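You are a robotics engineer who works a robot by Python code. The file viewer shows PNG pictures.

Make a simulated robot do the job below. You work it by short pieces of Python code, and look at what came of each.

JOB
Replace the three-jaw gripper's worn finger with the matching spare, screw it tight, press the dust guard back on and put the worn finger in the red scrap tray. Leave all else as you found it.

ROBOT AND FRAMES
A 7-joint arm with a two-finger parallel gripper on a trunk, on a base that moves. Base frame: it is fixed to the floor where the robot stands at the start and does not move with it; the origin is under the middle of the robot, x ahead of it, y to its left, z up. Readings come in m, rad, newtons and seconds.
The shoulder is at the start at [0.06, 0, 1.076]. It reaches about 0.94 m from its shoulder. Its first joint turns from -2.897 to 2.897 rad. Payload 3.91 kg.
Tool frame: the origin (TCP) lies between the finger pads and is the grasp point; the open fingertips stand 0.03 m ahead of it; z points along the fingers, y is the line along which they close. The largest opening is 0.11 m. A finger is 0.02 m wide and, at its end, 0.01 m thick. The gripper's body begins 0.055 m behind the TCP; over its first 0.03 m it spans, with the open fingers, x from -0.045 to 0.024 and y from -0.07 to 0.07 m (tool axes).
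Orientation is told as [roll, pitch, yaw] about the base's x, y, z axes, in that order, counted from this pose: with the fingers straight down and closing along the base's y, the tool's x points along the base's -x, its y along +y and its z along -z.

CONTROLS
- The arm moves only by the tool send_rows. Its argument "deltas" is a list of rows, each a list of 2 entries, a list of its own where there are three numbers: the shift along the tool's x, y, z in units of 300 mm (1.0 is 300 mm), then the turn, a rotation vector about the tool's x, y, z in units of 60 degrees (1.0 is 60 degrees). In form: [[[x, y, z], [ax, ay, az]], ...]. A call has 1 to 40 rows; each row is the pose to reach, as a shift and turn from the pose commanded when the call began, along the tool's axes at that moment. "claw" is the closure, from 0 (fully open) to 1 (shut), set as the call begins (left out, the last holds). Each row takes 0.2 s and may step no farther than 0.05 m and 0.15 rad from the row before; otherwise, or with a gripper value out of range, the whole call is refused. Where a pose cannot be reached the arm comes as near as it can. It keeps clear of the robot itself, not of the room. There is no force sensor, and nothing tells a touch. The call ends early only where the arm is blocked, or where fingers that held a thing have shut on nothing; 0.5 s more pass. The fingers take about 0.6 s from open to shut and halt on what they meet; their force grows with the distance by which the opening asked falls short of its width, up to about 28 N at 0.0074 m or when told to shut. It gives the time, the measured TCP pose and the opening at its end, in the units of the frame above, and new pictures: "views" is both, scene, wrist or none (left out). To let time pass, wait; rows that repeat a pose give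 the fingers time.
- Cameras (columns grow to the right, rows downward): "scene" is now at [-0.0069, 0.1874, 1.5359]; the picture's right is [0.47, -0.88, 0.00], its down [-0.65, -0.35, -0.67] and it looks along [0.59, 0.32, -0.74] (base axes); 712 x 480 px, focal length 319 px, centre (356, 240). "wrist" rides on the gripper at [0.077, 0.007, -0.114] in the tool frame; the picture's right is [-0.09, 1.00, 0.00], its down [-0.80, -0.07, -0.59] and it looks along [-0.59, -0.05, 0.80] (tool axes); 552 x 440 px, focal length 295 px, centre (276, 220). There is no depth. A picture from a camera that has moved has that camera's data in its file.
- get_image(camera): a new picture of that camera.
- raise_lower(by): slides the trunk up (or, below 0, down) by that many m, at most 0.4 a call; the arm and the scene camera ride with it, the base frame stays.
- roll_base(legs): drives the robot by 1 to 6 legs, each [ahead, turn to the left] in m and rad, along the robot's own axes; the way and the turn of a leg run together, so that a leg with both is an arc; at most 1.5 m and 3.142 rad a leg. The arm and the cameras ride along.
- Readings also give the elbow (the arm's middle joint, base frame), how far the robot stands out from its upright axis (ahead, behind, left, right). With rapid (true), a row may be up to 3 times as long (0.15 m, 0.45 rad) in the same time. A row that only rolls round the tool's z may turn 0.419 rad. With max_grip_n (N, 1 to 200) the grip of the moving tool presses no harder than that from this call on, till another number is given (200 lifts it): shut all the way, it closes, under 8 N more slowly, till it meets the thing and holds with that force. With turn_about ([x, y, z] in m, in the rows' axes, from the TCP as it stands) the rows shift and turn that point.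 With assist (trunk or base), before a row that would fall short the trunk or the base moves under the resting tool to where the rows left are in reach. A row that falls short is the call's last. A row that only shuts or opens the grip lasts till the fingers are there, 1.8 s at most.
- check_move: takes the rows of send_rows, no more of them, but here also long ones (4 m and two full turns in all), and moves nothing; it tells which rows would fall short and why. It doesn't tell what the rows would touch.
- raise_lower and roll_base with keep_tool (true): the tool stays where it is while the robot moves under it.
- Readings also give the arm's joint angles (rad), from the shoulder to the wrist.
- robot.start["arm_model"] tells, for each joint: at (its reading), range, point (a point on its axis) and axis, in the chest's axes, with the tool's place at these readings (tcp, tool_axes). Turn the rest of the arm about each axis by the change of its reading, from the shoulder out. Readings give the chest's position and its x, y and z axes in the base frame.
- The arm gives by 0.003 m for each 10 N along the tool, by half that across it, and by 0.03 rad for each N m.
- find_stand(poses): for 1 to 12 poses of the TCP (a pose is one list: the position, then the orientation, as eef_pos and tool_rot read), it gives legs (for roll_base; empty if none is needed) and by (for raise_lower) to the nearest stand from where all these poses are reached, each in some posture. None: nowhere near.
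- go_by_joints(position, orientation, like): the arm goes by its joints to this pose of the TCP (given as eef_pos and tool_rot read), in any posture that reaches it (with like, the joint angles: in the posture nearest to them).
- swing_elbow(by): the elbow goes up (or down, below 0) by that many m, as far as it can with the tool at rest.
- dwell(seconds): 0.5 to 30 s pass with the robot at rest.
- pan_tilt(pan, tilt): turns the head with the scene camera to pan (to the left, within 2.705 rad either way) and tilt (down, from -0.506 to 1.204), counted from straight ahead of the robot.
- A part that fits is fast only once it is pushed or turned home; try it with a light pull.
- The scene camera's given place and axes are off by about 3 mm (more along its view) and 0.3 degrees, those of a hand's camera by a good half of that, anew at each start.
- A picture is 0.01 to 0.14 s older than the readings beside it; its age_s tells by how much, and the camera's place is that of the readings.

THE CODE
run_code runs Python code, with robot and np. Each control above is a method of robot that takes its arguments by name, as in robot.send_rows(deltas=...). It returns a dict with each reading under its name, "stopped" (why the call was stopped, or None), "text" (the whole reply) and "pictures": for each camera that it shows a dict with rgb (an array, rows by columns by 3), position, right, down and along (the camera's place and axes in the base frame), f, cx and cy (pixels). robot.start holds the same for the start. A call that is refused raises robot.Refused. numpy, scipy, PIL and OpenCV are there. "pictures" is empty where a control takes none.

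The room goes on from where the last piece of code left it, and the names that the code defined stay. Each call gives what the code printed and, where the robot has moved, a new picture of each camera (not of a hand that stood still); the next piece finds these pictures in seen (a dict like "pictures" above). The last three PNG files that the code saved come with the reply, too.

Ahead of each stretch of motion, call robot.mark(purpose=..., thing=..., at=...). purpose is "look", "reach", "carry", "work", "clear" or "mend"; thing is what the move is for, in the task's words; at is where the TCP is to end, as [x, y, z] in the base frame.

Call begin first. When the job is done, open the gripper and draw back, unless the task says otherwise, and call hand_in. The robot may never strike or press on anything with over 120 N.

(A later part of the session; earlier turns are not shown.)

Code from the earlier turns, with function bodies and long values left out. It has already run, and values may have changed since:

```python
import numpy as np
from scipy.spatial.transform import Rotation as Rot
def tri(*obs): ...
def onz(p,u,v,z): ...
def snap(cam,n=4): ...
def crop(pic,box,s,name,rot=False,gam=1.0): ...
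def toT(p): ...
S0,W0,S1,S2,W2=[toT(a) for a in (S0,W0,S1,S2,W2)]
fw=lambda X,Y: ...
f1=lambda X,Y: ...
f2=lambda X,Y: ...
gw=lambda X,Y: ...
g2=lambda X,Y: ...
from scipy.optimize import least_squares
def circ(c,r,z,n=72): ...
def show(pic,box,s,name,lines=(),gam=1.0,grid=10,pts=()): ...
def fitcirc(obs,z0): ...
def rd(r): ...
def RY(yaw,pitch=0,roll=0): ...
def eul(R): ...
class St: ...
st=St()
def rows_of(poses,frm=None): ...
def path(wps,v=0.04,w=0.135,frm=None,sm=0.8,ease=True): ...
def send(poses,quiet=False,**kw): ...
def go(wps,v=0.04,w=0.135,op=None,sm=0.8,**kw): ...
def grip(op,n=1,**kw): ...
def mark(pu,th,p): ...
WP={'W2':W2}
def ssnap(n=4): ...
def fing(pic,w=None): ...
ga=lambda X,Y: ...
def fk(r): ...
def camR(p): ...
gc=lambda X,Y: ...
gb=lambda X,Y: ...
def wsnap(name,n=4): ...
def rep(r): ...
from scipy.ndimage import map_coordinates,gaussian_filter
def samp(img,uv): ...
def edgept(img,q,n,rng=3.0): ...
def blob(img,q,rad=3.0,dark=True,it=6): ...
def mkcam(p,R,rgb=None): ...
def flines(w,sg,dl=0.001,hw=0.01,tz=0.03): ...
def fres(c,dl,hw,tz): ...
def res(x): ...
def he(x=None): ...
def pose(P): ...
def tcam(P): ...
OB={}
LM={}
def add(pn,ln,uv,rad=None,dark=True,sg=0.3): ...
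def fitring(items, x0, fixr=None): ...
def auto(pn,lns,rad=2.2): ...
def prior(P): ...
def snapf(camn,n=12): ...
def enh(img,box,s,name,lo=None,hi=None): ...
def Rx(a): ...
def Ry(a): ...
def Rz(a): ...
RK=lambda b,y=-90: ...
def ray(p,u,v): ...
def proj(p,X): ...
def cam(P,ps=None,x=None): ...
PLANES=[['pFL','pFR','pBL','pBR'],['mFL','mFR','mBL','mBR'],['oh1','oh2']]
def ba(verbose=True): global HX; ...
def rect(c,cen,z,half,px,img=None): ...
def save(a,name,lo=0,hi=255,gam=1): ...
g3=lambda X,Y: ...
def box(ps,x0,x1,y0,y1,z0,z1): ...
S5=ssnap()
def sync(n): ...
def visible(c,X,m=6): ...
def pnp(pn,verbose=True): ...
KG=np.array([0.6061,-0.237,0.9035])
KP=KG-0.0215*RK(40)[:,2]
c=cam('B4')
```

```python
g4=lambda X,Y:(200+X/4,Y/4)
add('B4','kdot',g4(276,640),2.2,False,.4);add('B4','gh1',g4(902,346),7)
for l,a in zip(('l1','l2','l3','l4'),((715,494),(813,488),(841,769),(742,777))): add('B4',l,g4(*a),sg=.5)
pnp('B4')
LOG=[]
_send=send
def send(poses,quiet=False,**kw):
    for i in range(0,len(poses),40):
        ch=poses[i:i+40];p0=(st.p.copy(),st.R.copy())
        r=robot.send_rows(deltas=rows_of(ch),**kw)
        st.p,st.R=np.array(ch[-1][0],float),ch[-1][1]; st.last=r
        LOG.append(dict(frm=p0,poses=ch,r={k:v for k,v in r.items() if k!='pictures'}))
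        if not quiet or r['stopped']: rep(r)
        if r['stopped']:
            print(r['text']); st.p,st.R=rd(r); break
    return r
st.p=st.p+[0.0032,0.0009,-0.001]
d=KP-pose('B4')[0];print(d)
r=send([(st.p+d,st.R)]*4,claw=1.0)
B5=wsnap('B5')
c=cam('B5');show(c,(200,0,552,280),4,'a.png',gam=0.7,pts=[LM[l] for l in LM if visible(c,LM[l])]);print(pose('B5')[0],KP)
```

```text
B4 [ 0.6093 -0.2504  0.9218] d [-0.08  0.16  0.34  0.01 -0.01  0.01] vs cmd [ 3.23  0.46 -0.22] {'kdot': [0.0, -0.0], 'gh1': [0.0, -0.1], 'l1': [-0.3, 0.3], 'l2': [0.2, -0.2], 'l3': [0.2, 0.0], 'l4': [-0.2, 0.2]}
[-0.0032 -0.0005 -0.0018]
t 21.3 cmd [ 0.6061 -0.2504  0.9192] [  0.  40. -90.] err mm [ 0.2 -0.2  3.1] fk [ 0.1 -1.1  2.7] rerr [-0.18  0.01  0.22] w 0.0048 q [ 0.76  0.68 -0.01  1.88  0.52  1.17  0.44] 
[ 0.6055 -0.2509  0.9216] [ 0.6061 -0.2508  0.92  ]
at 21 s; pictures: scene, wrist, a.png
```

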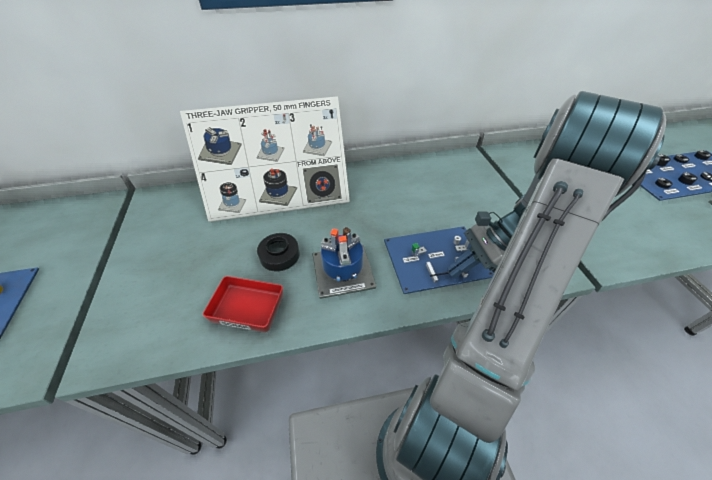

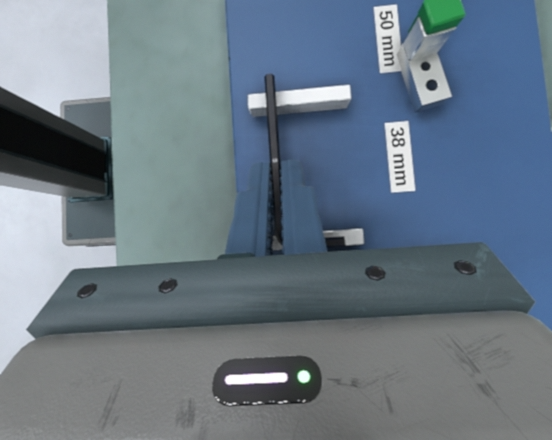

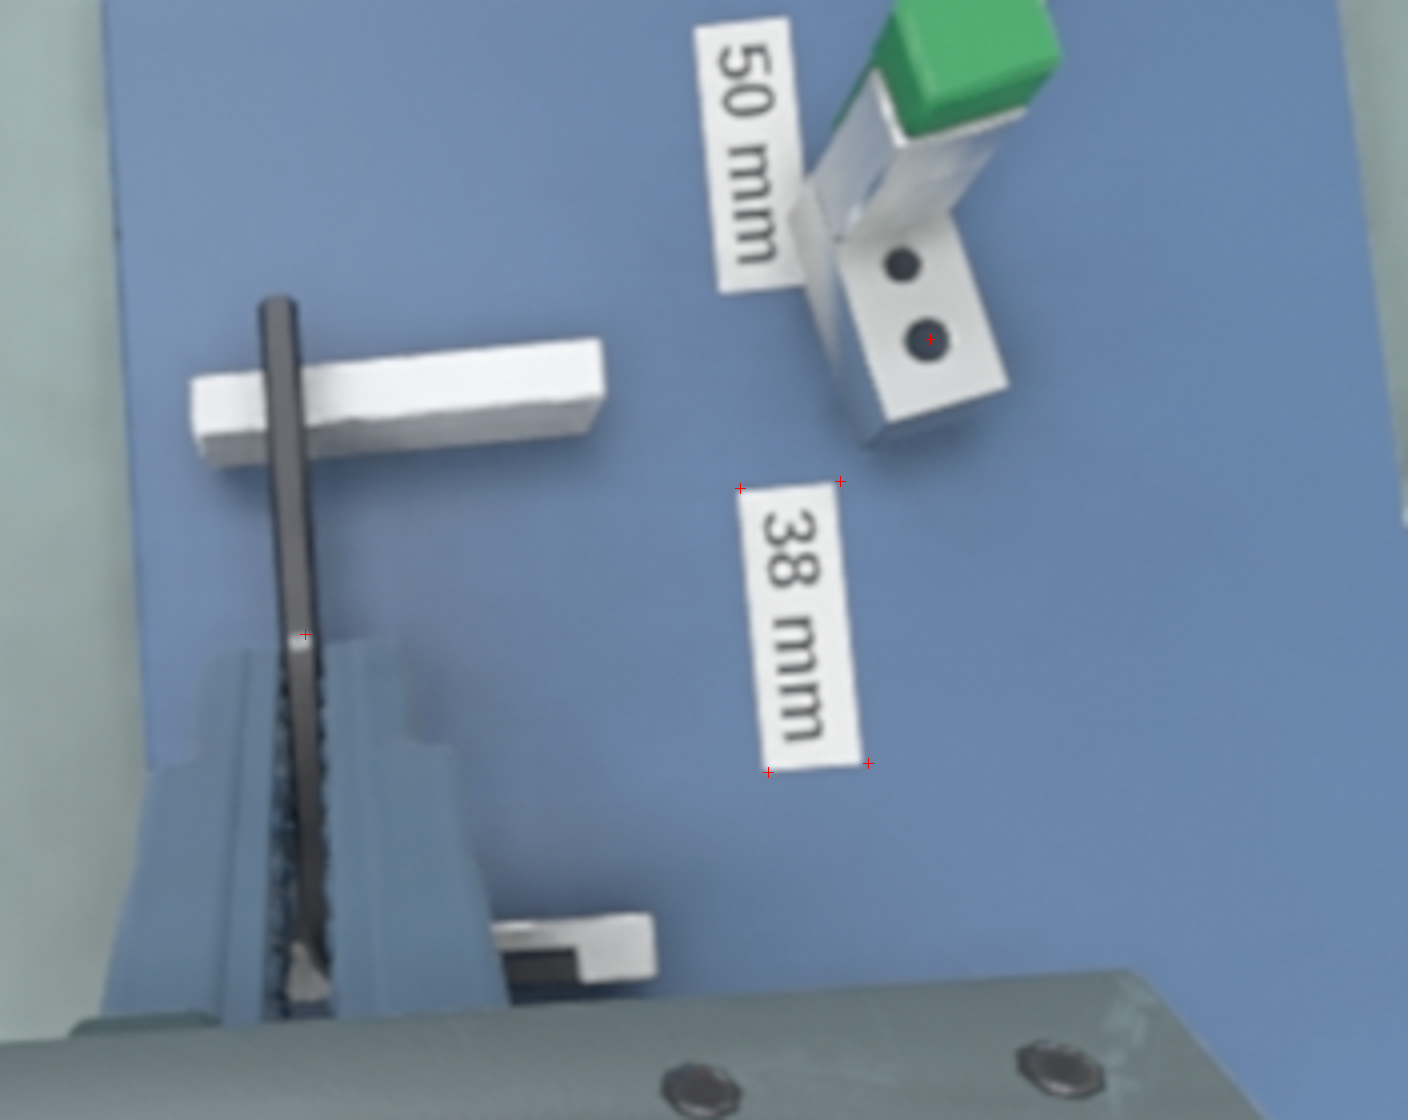

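```python
def match(pn,X,ref,hw=6,srch=5):
    c=cam(pn);cr=cam(ref);q=proj(c,X);t=np.arange(-hw,hw+1.);U,V=np.meshgrid(t,t)
    J=np.stack([(proj(c,X+e*1e-3)-proj(c,X-e*1e-3))/2e-3 for e in np.eye(3)[:2]],1);D=np.stack([U,V],-1)@np.linalg.inv(J).T
    T=samp(cr['rgb'],proj(cr,X+np.concatenate([D,0*D[...,:1]],-1))).mean(-1);T=T-T.mean();T/=np.linalg.norm(T)+1e-9
    g=c['rgb'].astype(float).mean(2)
    def ncc(d):
        a=map_coordinates(g,[q[1]+V+d[1]-.5,q[0]+U+d[0]-.5],order=1,mode='nearest');a-=a.mean();return (a*T).sum()/(np.linalg.norm(a)+1e-9)
    b=np.zeros(2)
    for stp,n in ((1,srch),(.25,3),(.06,3)):
        cand=[b+stp*np.array([i,j]) for i in range(-n,n+1) for j in range(-n,n+1)];sc=[ncc(d) for d in cand];b=cand[int(np.argmax(sc))]
    return q+b,max(sc)
REF={'l1':'B4','l2':'B4','l3':'B4','l4':'B4','gh1':'B4','oh1':'B3','oh2':'B3','post':'B3','pFR':'B2','pBR':'B2','pBL':'A5','pFL':'A3','mFL':'B2','mBL':'A3'}
def track(pn,skip=(),th=0.88,verbose=True):
    for l,ref in REF.items():
        if l in skip or not visible(cam(pn),LM[l]): continue
        q,sc=match(pn,LM[l],ref,hw=4 if l[0] in 'pm' and l!='post' else 6)
        if sc>th: add(pn,l,q)
    if any(k[0]==pn for k in OB): pnp(pn,verbose)
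    else: print('no landmarks')
track('B5')
c=cam('B5');kd=onz(c,*g4(300,641),0.906);kt=onz(c,*g4(278,295),0.906);print(kd,kt)
p5,R5=pose('B5');KEYPICK=(p5.copy(),R5.copy())
tipw=np.array([kt[0],kt[1],0.9035]);TIP1=R5.T@(tipw-p5);AX1=R5.T@((kt-kd)/np.linalg.norm(kt-kd));print(TIP1,AX1)
def ptpath(off,wps,**kw):
    ps=path(wps,frm=(st.p+st.R@off,st.R),**kw);return [(p-R@off,R) for p,R in ps]
PO=LM['post'].copy()
ps=ptpath(TIP1,[(tipw+[0,0,0.02],RK(40),0.02),([0.62,-0.195,0.96],RK(20)),([0.70,-0.275,0.955],RK(-44)),(PO+[0,0,0.03],RK(-50),0.025),(PO+[0,0,0.008],RK(-50),0.012)])
print(robot.check_move(deltas=rows_of(ps))['text'],len(ps))
mark('carry','hex key',ps[-1][0]-[0,0,0.02])
r=send(ps)
C1=wsnap('C1');track('C1',skip=('post',))
c=cam('C1');tp=c['tcp'][0]+c['tcp'][1]@TIP1;print(tp-PO)
show(c,(190,0,370,180),6,'a.png',gam=0.7,pts=[tp,PO],lines=[circ(PO,.0085,PO[2]),circ(tp,.0027,tp[2])])
```

```text
B5 [ 0.6061 -0.2509  0.9215] d [ 0.56  0.08 -0.09  0.   -0.   -0.02] vs cmd [ 0.04 -0.47  2.28] {'l1': [0.1, 0.0], 'l2': [-0.0, 0.1], 'l3': [-0.1, -0.1], 'l4': [-0.0, -0.1], 'gh1': [0.1, 0.1]}
[ 0.6059 -0.2238  0.906 ] [ 0.6061 -0.1769  0.906 ]
[0.0452 0.0001 0.0612] [0.7673 0.0052 0.6412]
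every row is in reach 16
t 24.9 cmd [ 0.7062 -0.275   0.9883] [ -0. -50. -90.] err mm [ 0.3 -1.2 -0.1] fk [ 0.2 -1.  -0. ] rerr [-0.15  0.2  -0.01] w 0.0048 q [-0.28  0.6  -0.56  2.   -0.97  0.68  2.18] 
C1 [ 0.7058 -0.2758  0.9885] d [-0.46 -0.09  0.24 -0.    0.02 -0.  ] vs cmd [-0.41 -0.73  0.17] {'oh1': [0.0, 0.1], 'oh2': [-0.1, -0.0]}
[-0.0008 -0.0009  0.0082]
at 25 s; pictures: scene, wrist, a.png
```

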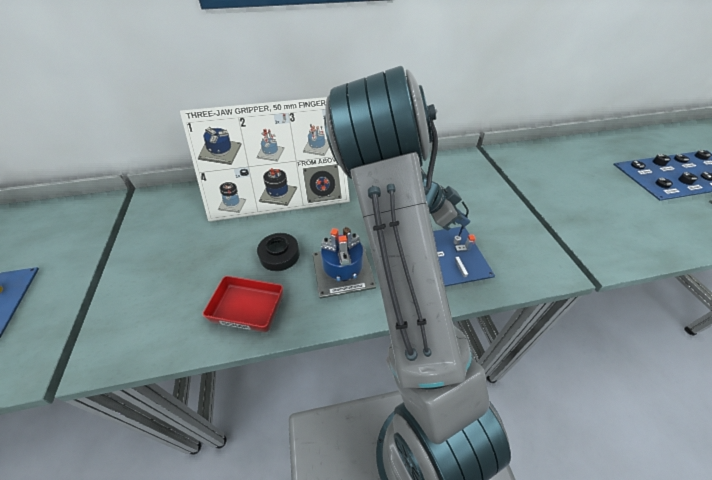

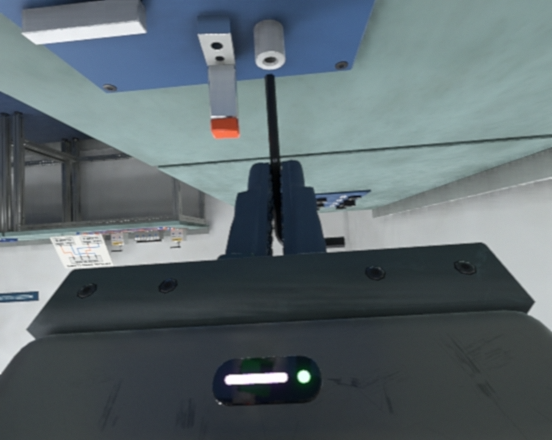

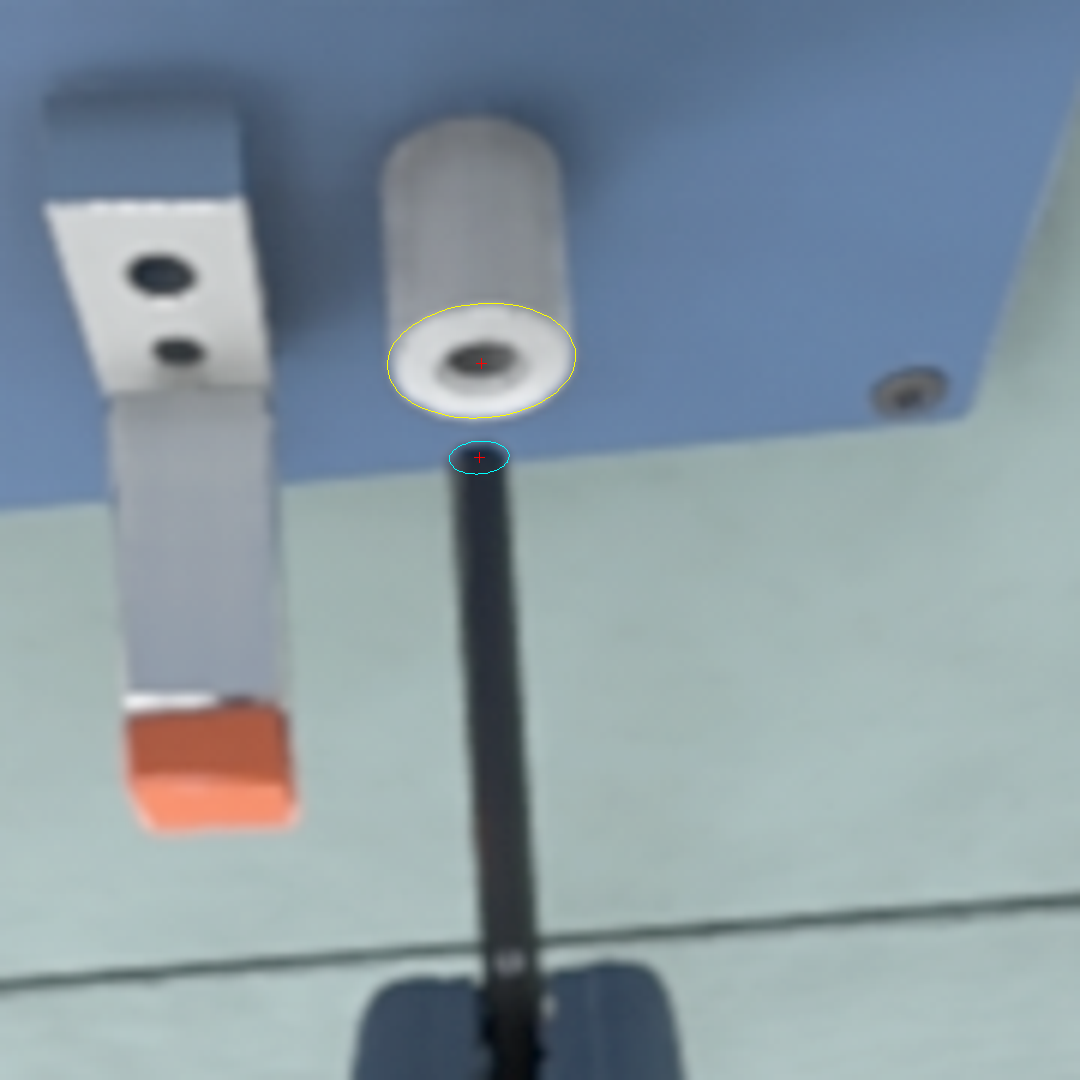

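```python
add('C1','mBR',(190+909/6,395/6),sg=.5);add('C1','post',(190+481/6,361/6),sg=.4)
p=st.p+[0.0008,0.0009,0]
r=send([(p-[0,0,z],st.R) for z in (0.002,0.005,0.008,0.011,0.013)])
C2=wsnap('C2');track('C2',skip=('post',))
c=cam('C2');tp=c['tcp'][0]+c['tcp'][1]@TIP1;print(tp-PO)
show(c,(190,0,370,180),6,'a.png',gam=0.7,pts=[tp,PO],lines=[circ(PO,.0085,PO[2]),circ(tp,.0027,tp[2])])
```

```text
t 26.3 cmd [ 0.707  -0.2741  0.9753] [ -0. -50. -90.] err mm [-0.5 -1.4 -0.6] fk [ 0.2 -1.4 -0.2] rerr [-0.08  0.21 -0.07] w 0.0048 q [-0.28  0.63 -0.56  2.   -0.98  0.66  2.21] 
C2 [ 0.7066 -0.2756  0.9761] d [ 0.3  -0.56  0.88 -0.02 -0.    0.  ] vs cmd [-0.39 -1.49  0.8 ] {'oh1': [0.1, 0.1], 'oh2': [-0.1, -0.0]}
[ 0.0001 -0.0007 -0.0042]
at 26 s; pictures: scene, wrist, a.png
```

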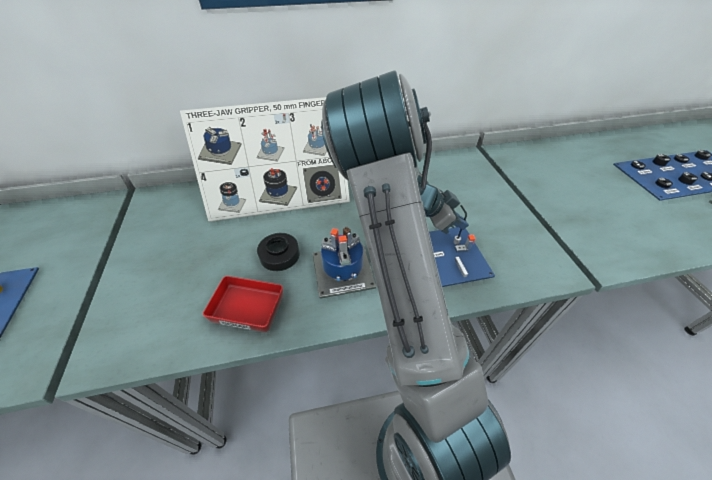

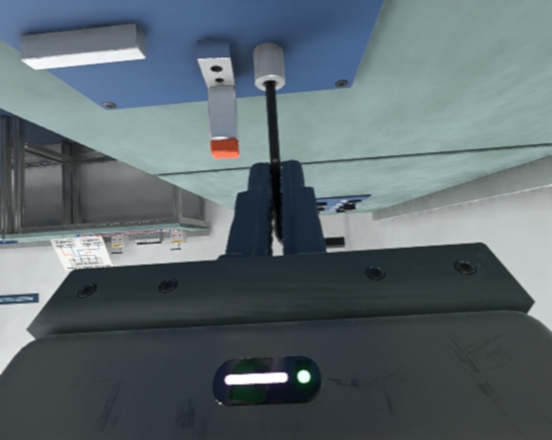

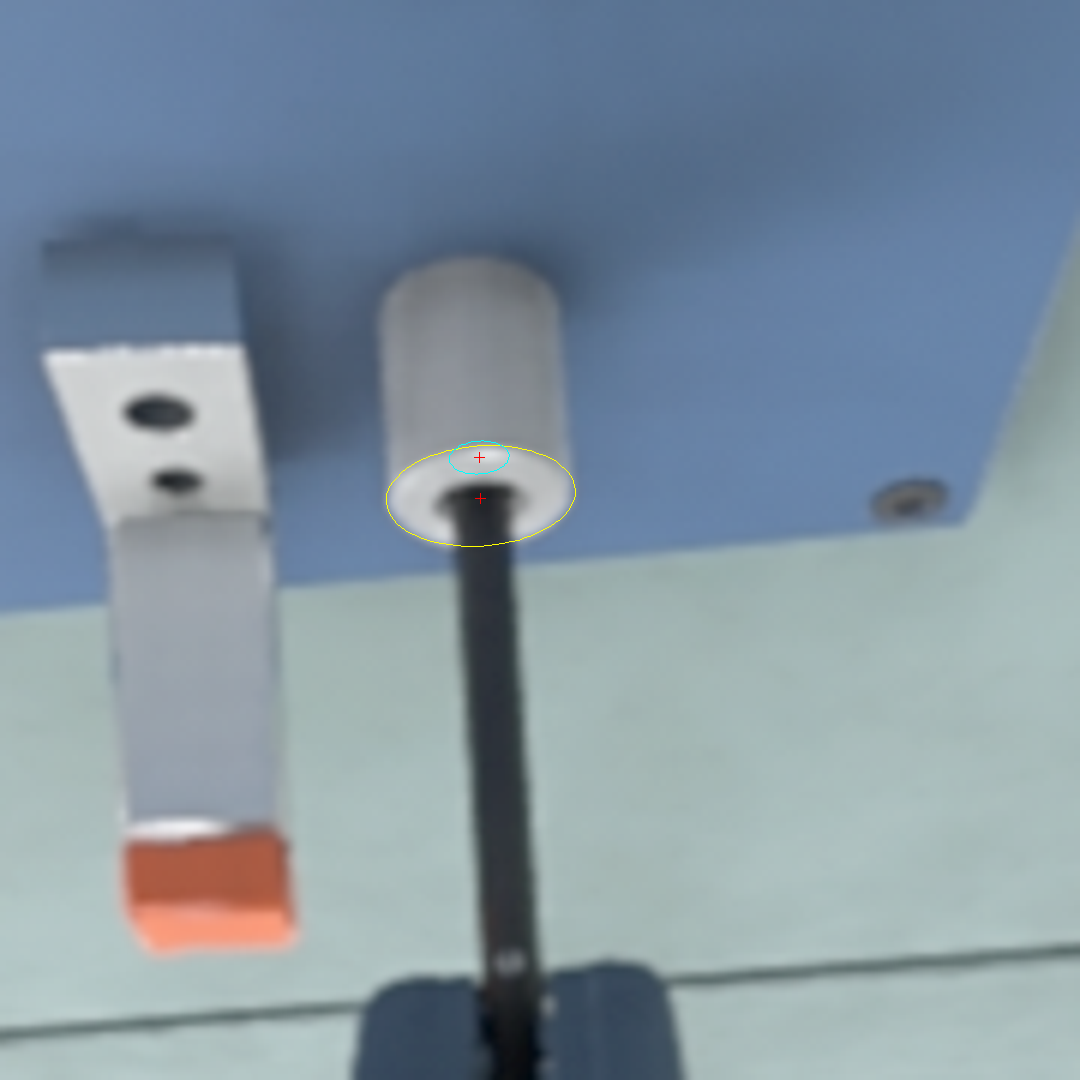

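```python
p=st.p+[0,0.0004,0]
r=send([(p-[0,0,z],st.R) for z in (0.003,0.006,0.009,0.011)])
C3=wsnap('C3')
add('C1','mFR',(110.5,88),2.5,sg=.5);add('C2','mFR',(110,105.5),2.5,sg=.5);add('C2','mBR',(190+910/6,501/6),sg=.5)
ba(False)
REF['mBR']='C1';REF['mFR']='C1'
track('C3',skip=('post',))
for n in ('C1','C2','C3'):
    c=cam(n);tp=c['tcp'][0]+c['tcp'][1]@TIP1;print(tp-LM['post'],c['tcp'][0]-WP[n]['cmd'][0])
PO=LM['post'].copy();print(PO)
show(c,(190,20,370,200),6,'a.png',gam=0.7,pts=[tp,PO],lines=[circ(PO,.0085,PO[2]),circ(tp,.0027,tp[2])])
```

```text
t 27.6 cmd [ 0.707  -0.2737  0.9643] [ -0. -50. -90.] err mm [-0.4 -0.4  1. ] fk [-1.1 -2.3  0.8] rerr [-0.15  0.3  -0.18] w 0.0048 q [-0.28  0.66 -0.57  2.   -0.98  0.65  2.23] 
HX [-0.524  -0.9073  0.5311  0.0923  0.0811  0.1225  1.0069 -0.2699  0.085   0.1696  0.4133] cost 32.159004871478096 326
C3 [ 0.7062 -0.2747  0.9657] d [ 0.24 -0.32  0.34  0.   -0.02  0.08] vs cmd [-0.79 -0.92  1.44] {'l4': [-0.3, 0.1], 'oh1': [0.3, -0.0], 'oh2': [-0.0, -0.2], 'mBR': [0.1, 0.1], 'mFR': [0.2, -0.0]}
[-0.0008 -0.0005  0.0086] [-0.0004 -0.0005 -0.0003]
[ 0.     -0.0004 -0.0038] [-0.0004 -0.0012  0.0003]
[-0.0004  0.0003 -0.0137] [-0.0008 -0.0009  0.0014]
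[ 0.7063 -0.2929  0.9054]
at 28 s; pictures: scene, wrist, a.png
```

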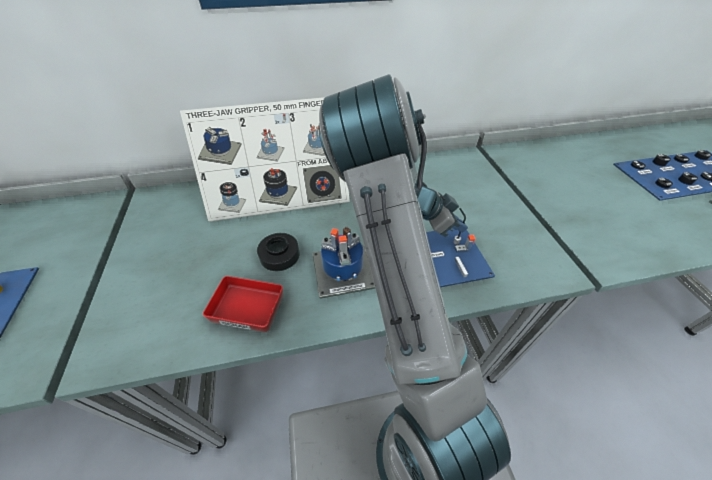

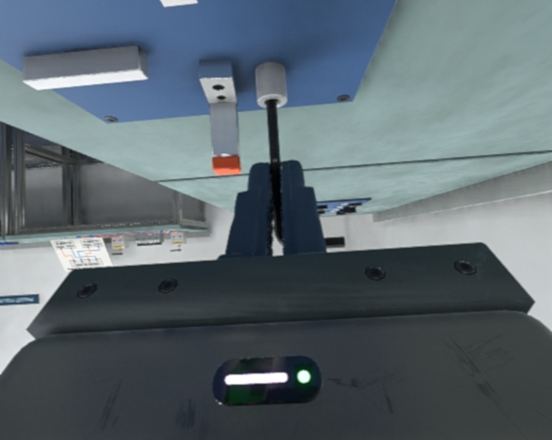

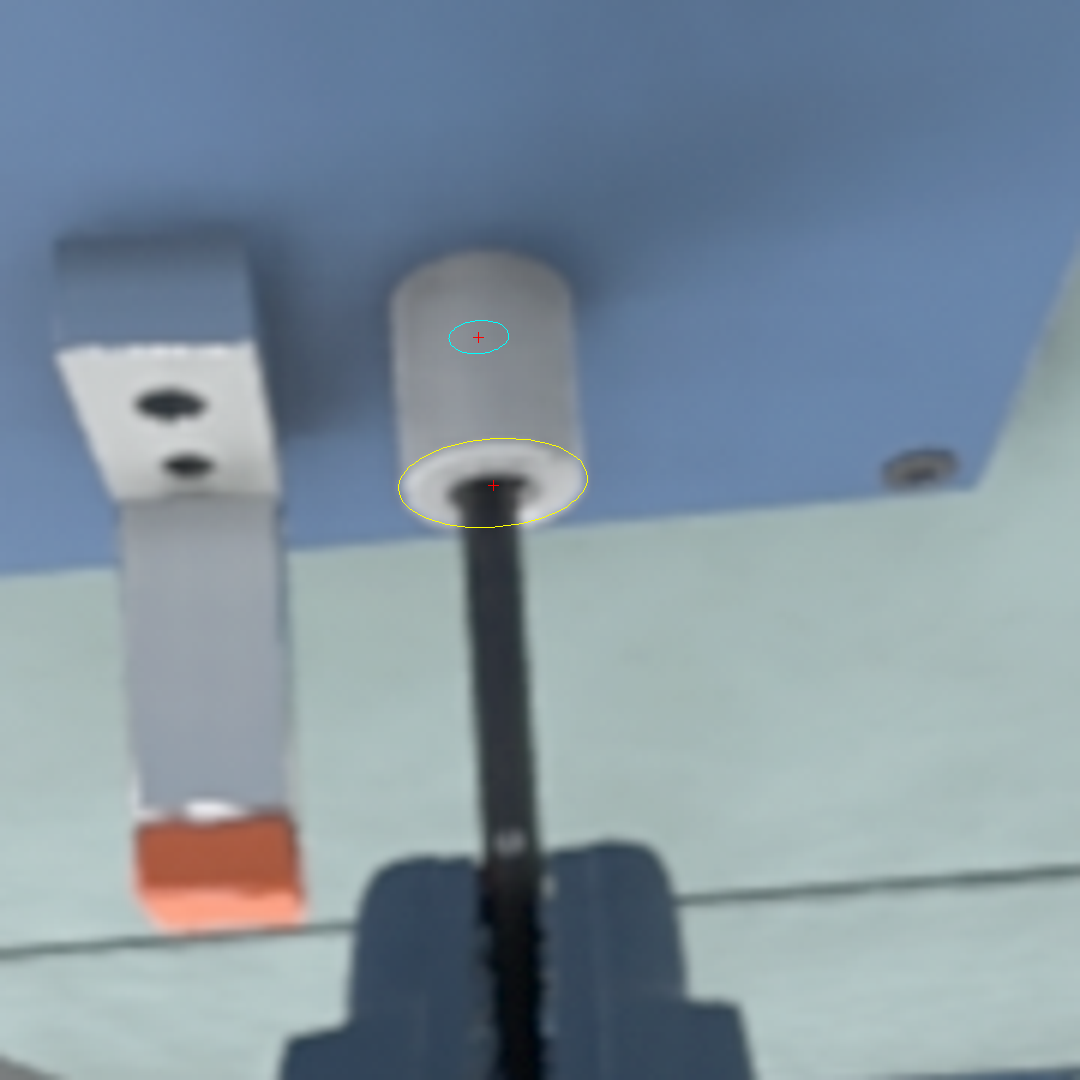

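```python
POSTPOSE=(st.p.copy(),st.R.copy())
e=st.p-0.04*st.R[:,2]
mark('clear','hex key',e)
r=send([(st.p,st.R)]*2+path([(e,st.R)],v=0.015),claw=1-0.018/0.11)
C4=wsnap('C4');track('C4',skip=('post',))
c=cam('C4')
def keymodel(tip,ax,sd): return np.array([tip,tip+ax*0.083,tip+ax*0.091+sd*0.008,tip+ax*0.091+sd*0.0327])
show(c,(190,50,410,270),5,'a.png',gam=0.7,lines=[circ(PO,.0085,PO[2]),keymodel(PO-[0,0,.014],np.array([0,0,1.]),np.array([1.,0,0]))])
```

```text
t 29.4 cmd [ 0.707  -0.2431  0.99  ] [ -0. -50. -90.] err mm [ 0.6 -1.   1.8] fk [-0.2 -1.   0.5] rerr [-0.03  0.28 -0.13] w 0.0179 q [-0.34  0.59 -0.55  2.01 -0.94  0.74  2.2 ] 
C4 [ 0.7071 -0.2433  0.9914] d [-0.21 -0.04 -0.45  0.01 -0.01  0.05] vs cmd [ 0.16 -0.24  1.39] {'l4': [-0.3, 0.0], 'oh1': [0.2, -0.0], 'oh2': [-0.1, -0.2], 'mBR': [-0.1, 0.1], 'mFR': [0.3, -0.0]}
at 29 s; pictures: scene, wrist, a.png
```

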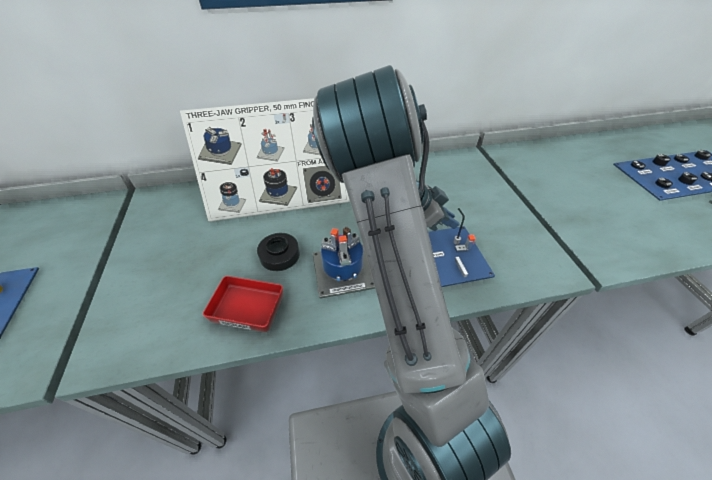

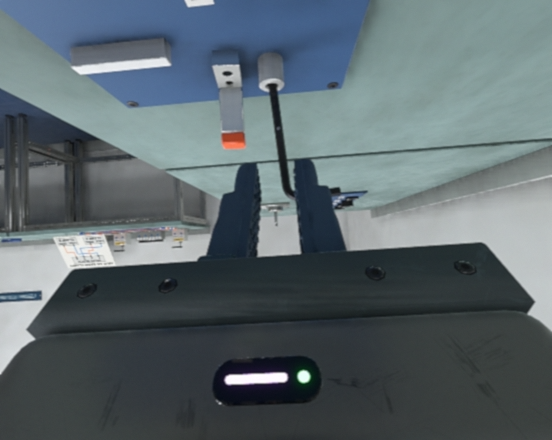

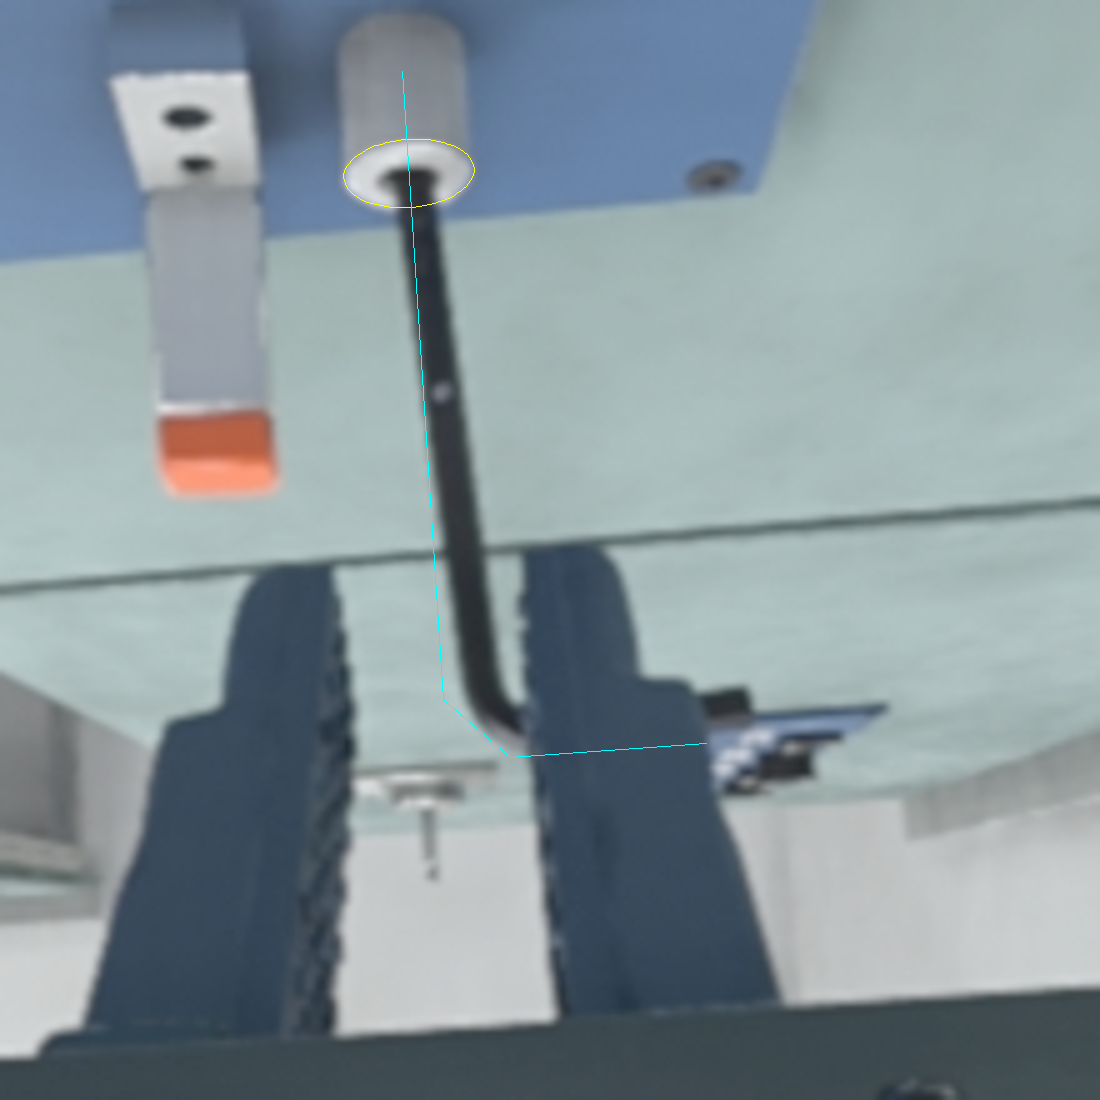

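```python
def barline(c,A,B,n=12,rng=9):
    a,b=proj(c,np.array([A,B]));nn=np.array([b[1]-a[1],a[0]-b[0]]);nn/=np.linalg.norm(nn);out=[];ws=[]
    for s_ in np.linspace(0,1,n):
        q=a+(b-a)*s_;t=np.arange(-rng,rng+.01,.1);g=samp(c['rgb'],q+np.outer(t,nn)).mean(1)
        i=np.argmin(gaussian_filter(g,15)+1e-3*t**2);lo=g[max(0,i-15):i+15].mean();e=[]
        for sg,bg in ((-1,g[:15].mean()),(1,g[-15:].mean())):
            j=i
            while 0<j<len(t)-1 and g[j]<(lo+bg)/2: j+=sg
            e.append(t[j]-sg*.05)
        out.append(q+nn*np.mean(e));ws.append(e[1]-e[0])
    return np.array(out),np.array(ws)
def onplane(c,q,n,d):
    o,v=ray(c,*q);return o+v*(d-o@n)/(v@n)
qs,ws=barline(cam('C4'),PO+[.0008,0,.012],PO+[.0035,0,.058],rng=8)
X=np.array([onplane(cam('C4'),q,np.array([0,1.,0]),PO[1]) for q in qs]);k=np.polyfit(X[:,2]-PO[2],X[:,0]-PO[0],1);print(k,np.degrees(k[0]),ws)
QC4=qs
lean=np.degrees(k[0]);RG=Ry(lean)@RY(0)
G=PO+[k[1],0,0]-RG[:,2]*0.065
mark('reach','hex key',G)
r=go([([0.708,-0.255,1.025],Rx(-33)@RY(-60)),(G-RG[:,2]*0.056,RG)],op=0.03)
C5=wsnap('C5');track('C5',skip=('post',))
c=cam('C5')
show(c,(170,30,370,230),5,'a.png',gam=0.7,lines=[circ(PO,.0085,PO[2]),keymodel(G+RG[:,2]*.08,-RG[:,2],-RG[:,0])])
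```

```text
[0.0687 0.0005] 3.9368394805112366 [7.8 7.7 7.6 7.8 8.5 7.9 7.9 7.9 7.9 8.1 7.9 7.7]
t 32.8 cmd [ 0.7151 -0.2929  1.0261] [-0.   3.9 -0. ] err mm [ 0.3 -0.7  0.3] fk [-0.6 -1.8  0.5] rerr [ 0.    0.13 -0.01] w 0.03 q [ 0.62  0.53  0.18  1.61 -0.14  1.08 -0.4 ] 
C5 [ 0.7149 -0.2934  1.0264] d [-0.04  0.35  0.19  0.05 -0.01  0.02] vs cmd [-0.19 -0.55  0.27] {'l1': [0.0, -0.0], 'l2': [-0.1, -0.2], 'l3': [-0.1, -0.1], 'l4': [0.1, -0.1], 'gh1': [-0.2, 0.0], 'oh1': [-0.1, 0.2], 'oh2': [0.3, 0.0], 'mBL': [0.2, 0.2]}
at 33 s; pictures: scene, wrist, a.png
```

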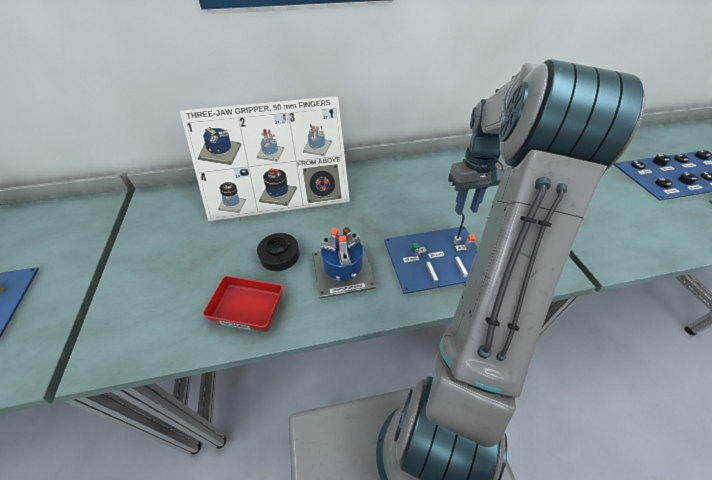

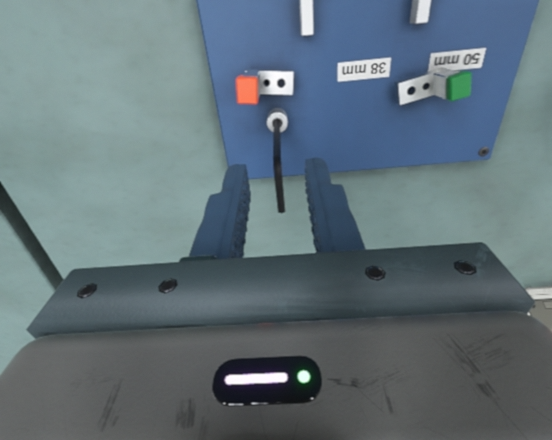

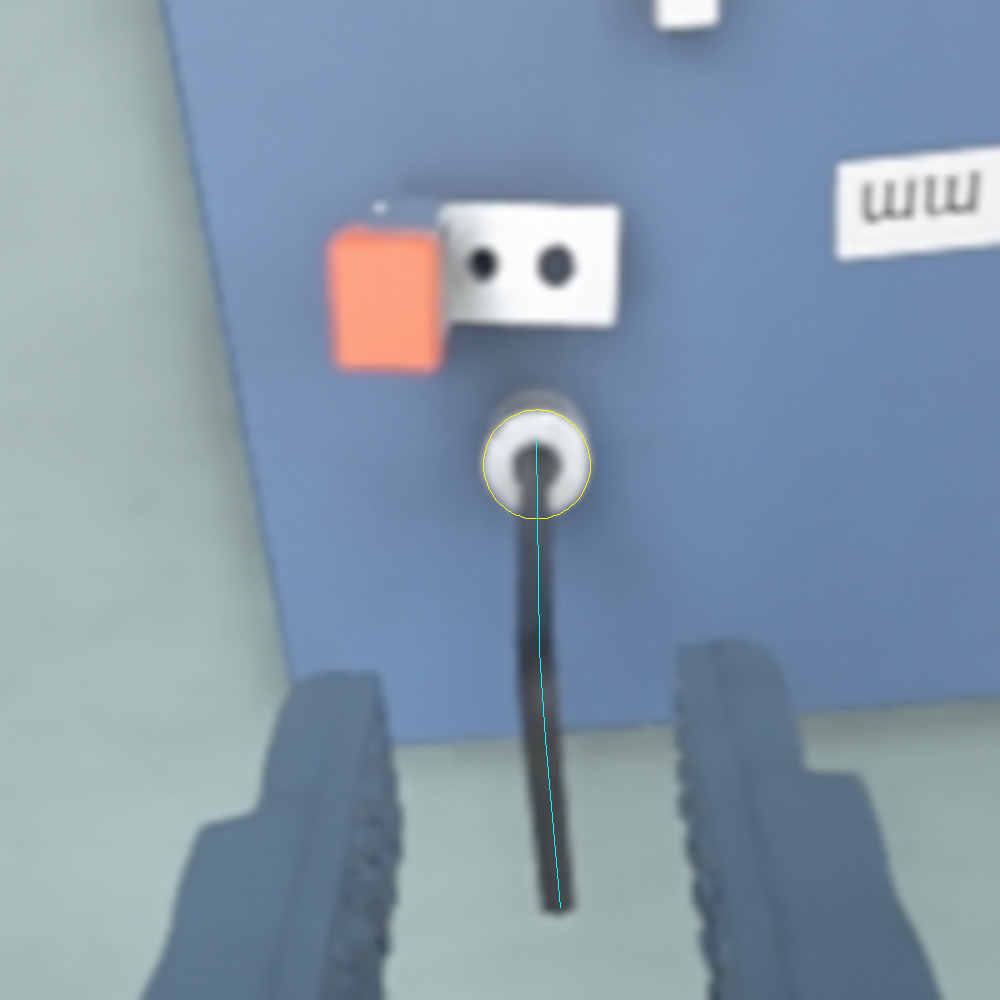

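```python
r=go([(G,RG)],v=0.02,op=0.018)
C6=wsnap('C6');track('C6',skip=('post',))
c=cam('C6');p6,R6=pose('C6');print(R6.T@(G-p6),R6.T@(G+RG[:,2]*.08-p6))
show(c,(170,60,370,260),5,'a.png',gam=0.7,lines=[circ(PO,.0085,PO[2]),keymodel(G+RG[:,2]*.08,-RG[:,2],-RG[:,0])])
```

```text
t 34.0 cmd [ 0.7113 -0.2929  0.9702] [-0.   3.9 -0. ] err mm [-1.2 -1.8  0.1] fk [-1.  -2.4  0.1] rerr [-0.05  0.13  0.09] w 0.0176 q [ 0.61  0.59  0.16  1.68 -0.15  0.94 -0.39] 
C6 [ 0.7104 -0.294   0.9702] d [ 0.03  0.54 -0.32  0.02 -0.01 -0.01] vs cmd [-0.92 -1.12 -0.07] {'l1': [0.1, -0.2], 'l2': [-0.2, -0.1], 'l3': [-0.1, 0.0], 'l4': [0.3, -0.2], 'gh1': [-0.4, -0.0], 'oh1': [-0.0, 0.2], 'oh2': [0.4, 0.0], 'mBL': [0.1, 0.2]}
[-0.0009  0.0011 -0.0001] [-0.0011  0.0011  0.0799]
at 34 s; pictures: scene, wrist, a.png
```

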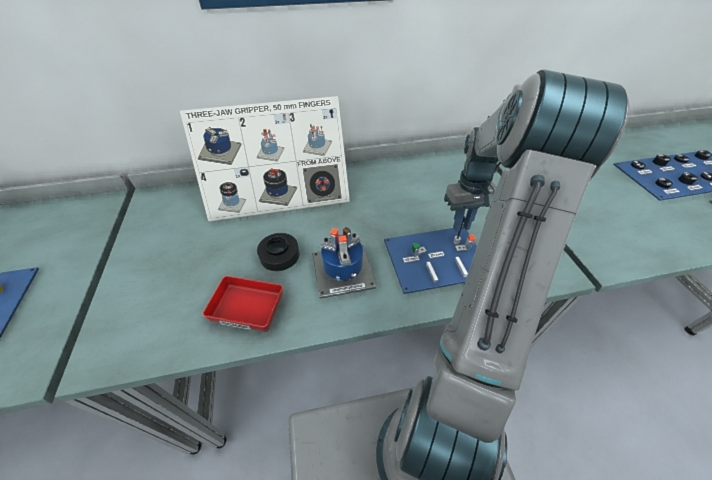

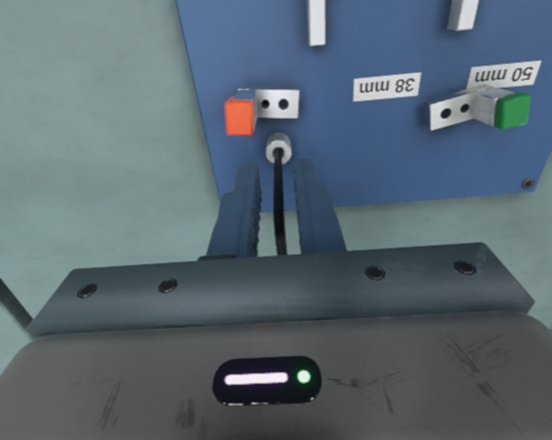

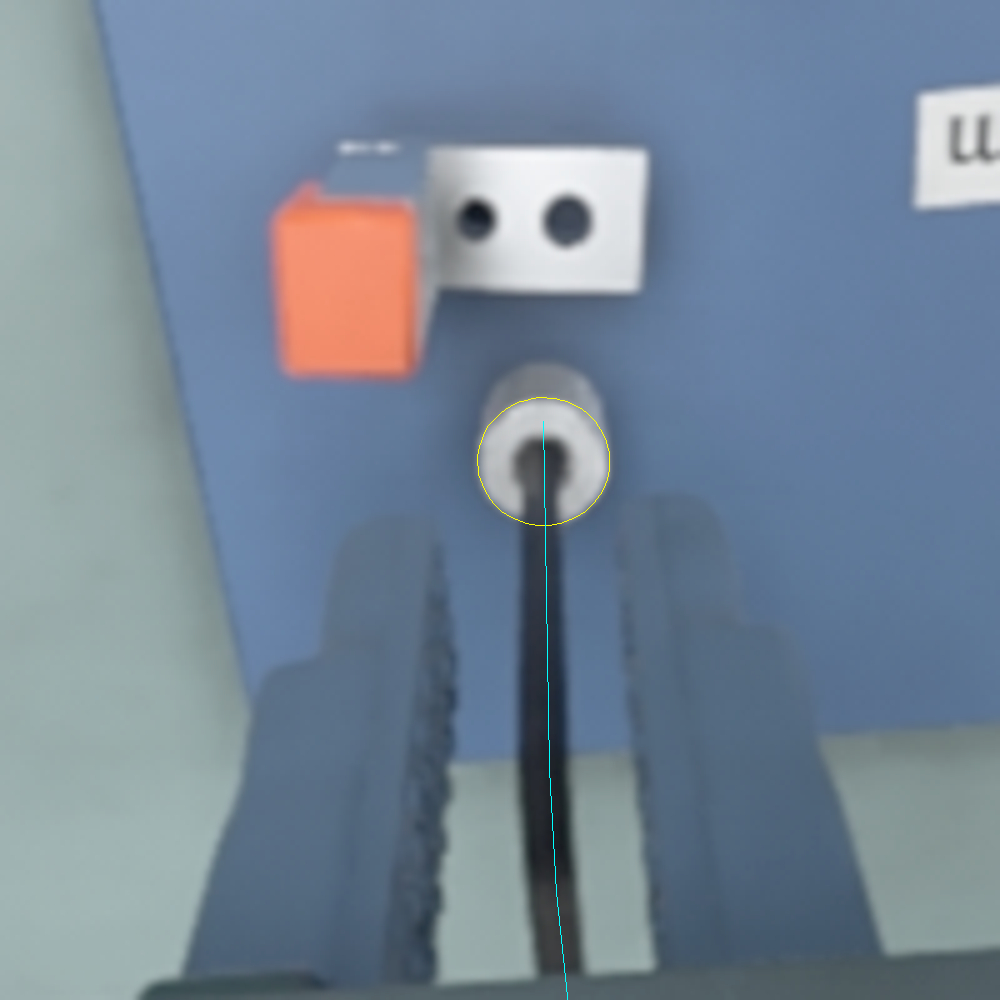

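```python
r=send([(st.p+[0.0011,0.0010,0],st.R)]*4,claw=1.0)
C7=wsnap('C7');track('C7',skip=('post',));p7,R7=pose('C7');print(R7.T@(G-p7),R7.T@(G+RG[:,2]*.08-p7))
KEYTOP=(p7.copy(),R7.copy())
SK=LM['sock'].copy();print(SK)
if 0.003<r['gripper_width']<0.006:
    e=SK+[0,0,0.08+0.008]
    mark('carry','hex key',e)
    r=go([(st.p-RG[:,2]*0.03,RG,0.015),([0.712,-0.27,1.06],RY(-25)),([0.702,-0.04,1.125],RY(-100)),(SK+[0,0,0.115],RY(-120),0.025),(e,RY(-120),0.012)])
    D1=wsnap('D1');track('D1')
    c=cam('D1');TIP=np.array([0,0,0.08]);tp=c['tcp'][0]+c['tcp'][1]@TIP;print(tp-SK)
    show(c,(210,70,340,190),9,'a.png',gam=0.6,lines=[circ(SK,.005,SK[2]),circ(tp,.0027,tp[2])])
    show(c,(210,70,340,190),9,'b.png',gam=0.6)
```

```text
t 34.8 cmd [ 0.7124 -0.2919  0.9702] [-0.   3.9 -0. ] err mm [-1.   0.5 -0.1] fk [-0.9 -1.6  0.4] rerr [-0.12  0.14  0.11] w 0.0046 q [ 0.61  0.59  0.16  1.68 -0.16  0.94 -0.39] 
C7 [ 0.7112 -0.2927  0.9703] d [-0.7  -0.54  0.16  0.06  0.01  0.01] vs cmd [-1.22 -0.87  0.07] {'l1': [0.1, -0.3], 'l2': [-0.1, -0.1], 'l3': [-0.1, -0.0], 'l4': [0.1, -0.2], 'gh1': [-0.3, -0.1], 'oh1': [-0.2, 0.3], 'oh2': [0.2, 0.2], 'mBL': [0.2, 0.5], 'mBR': [-0.0, -0.3]}
[-0.0001 -0.0001  0.0001] [-0.0004 -0.0001  0.0801]
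[ 0.7003 -0.0065  0.9877]
t 39.4 cmd [ 0.7003 -0.0065  1.0757] [   0.    0. -120.] err mm [ 0.3 -2.   1.1] fk [ 0.4 -1.6  1.7] rerr [0.17 0.13 0.23] w 0.0046 q [-0.02  0.24  0.06  1.88 -0.01  1.02  2.17] 
D1 [ 0.7004 -0.0077  1.0769] d [ 0.09 -0.52  0.37 -0.06 -0.    0.01] vs cmd [ 0.05 -1.26  1.2 ] {'l1': [0.1, 0.2], 'pBR': [-0.0, 0.0]}
[-0.0002 -0.0012  0.0092]
at 39 s; pictures: scene, wrist, a.png, b.png
```

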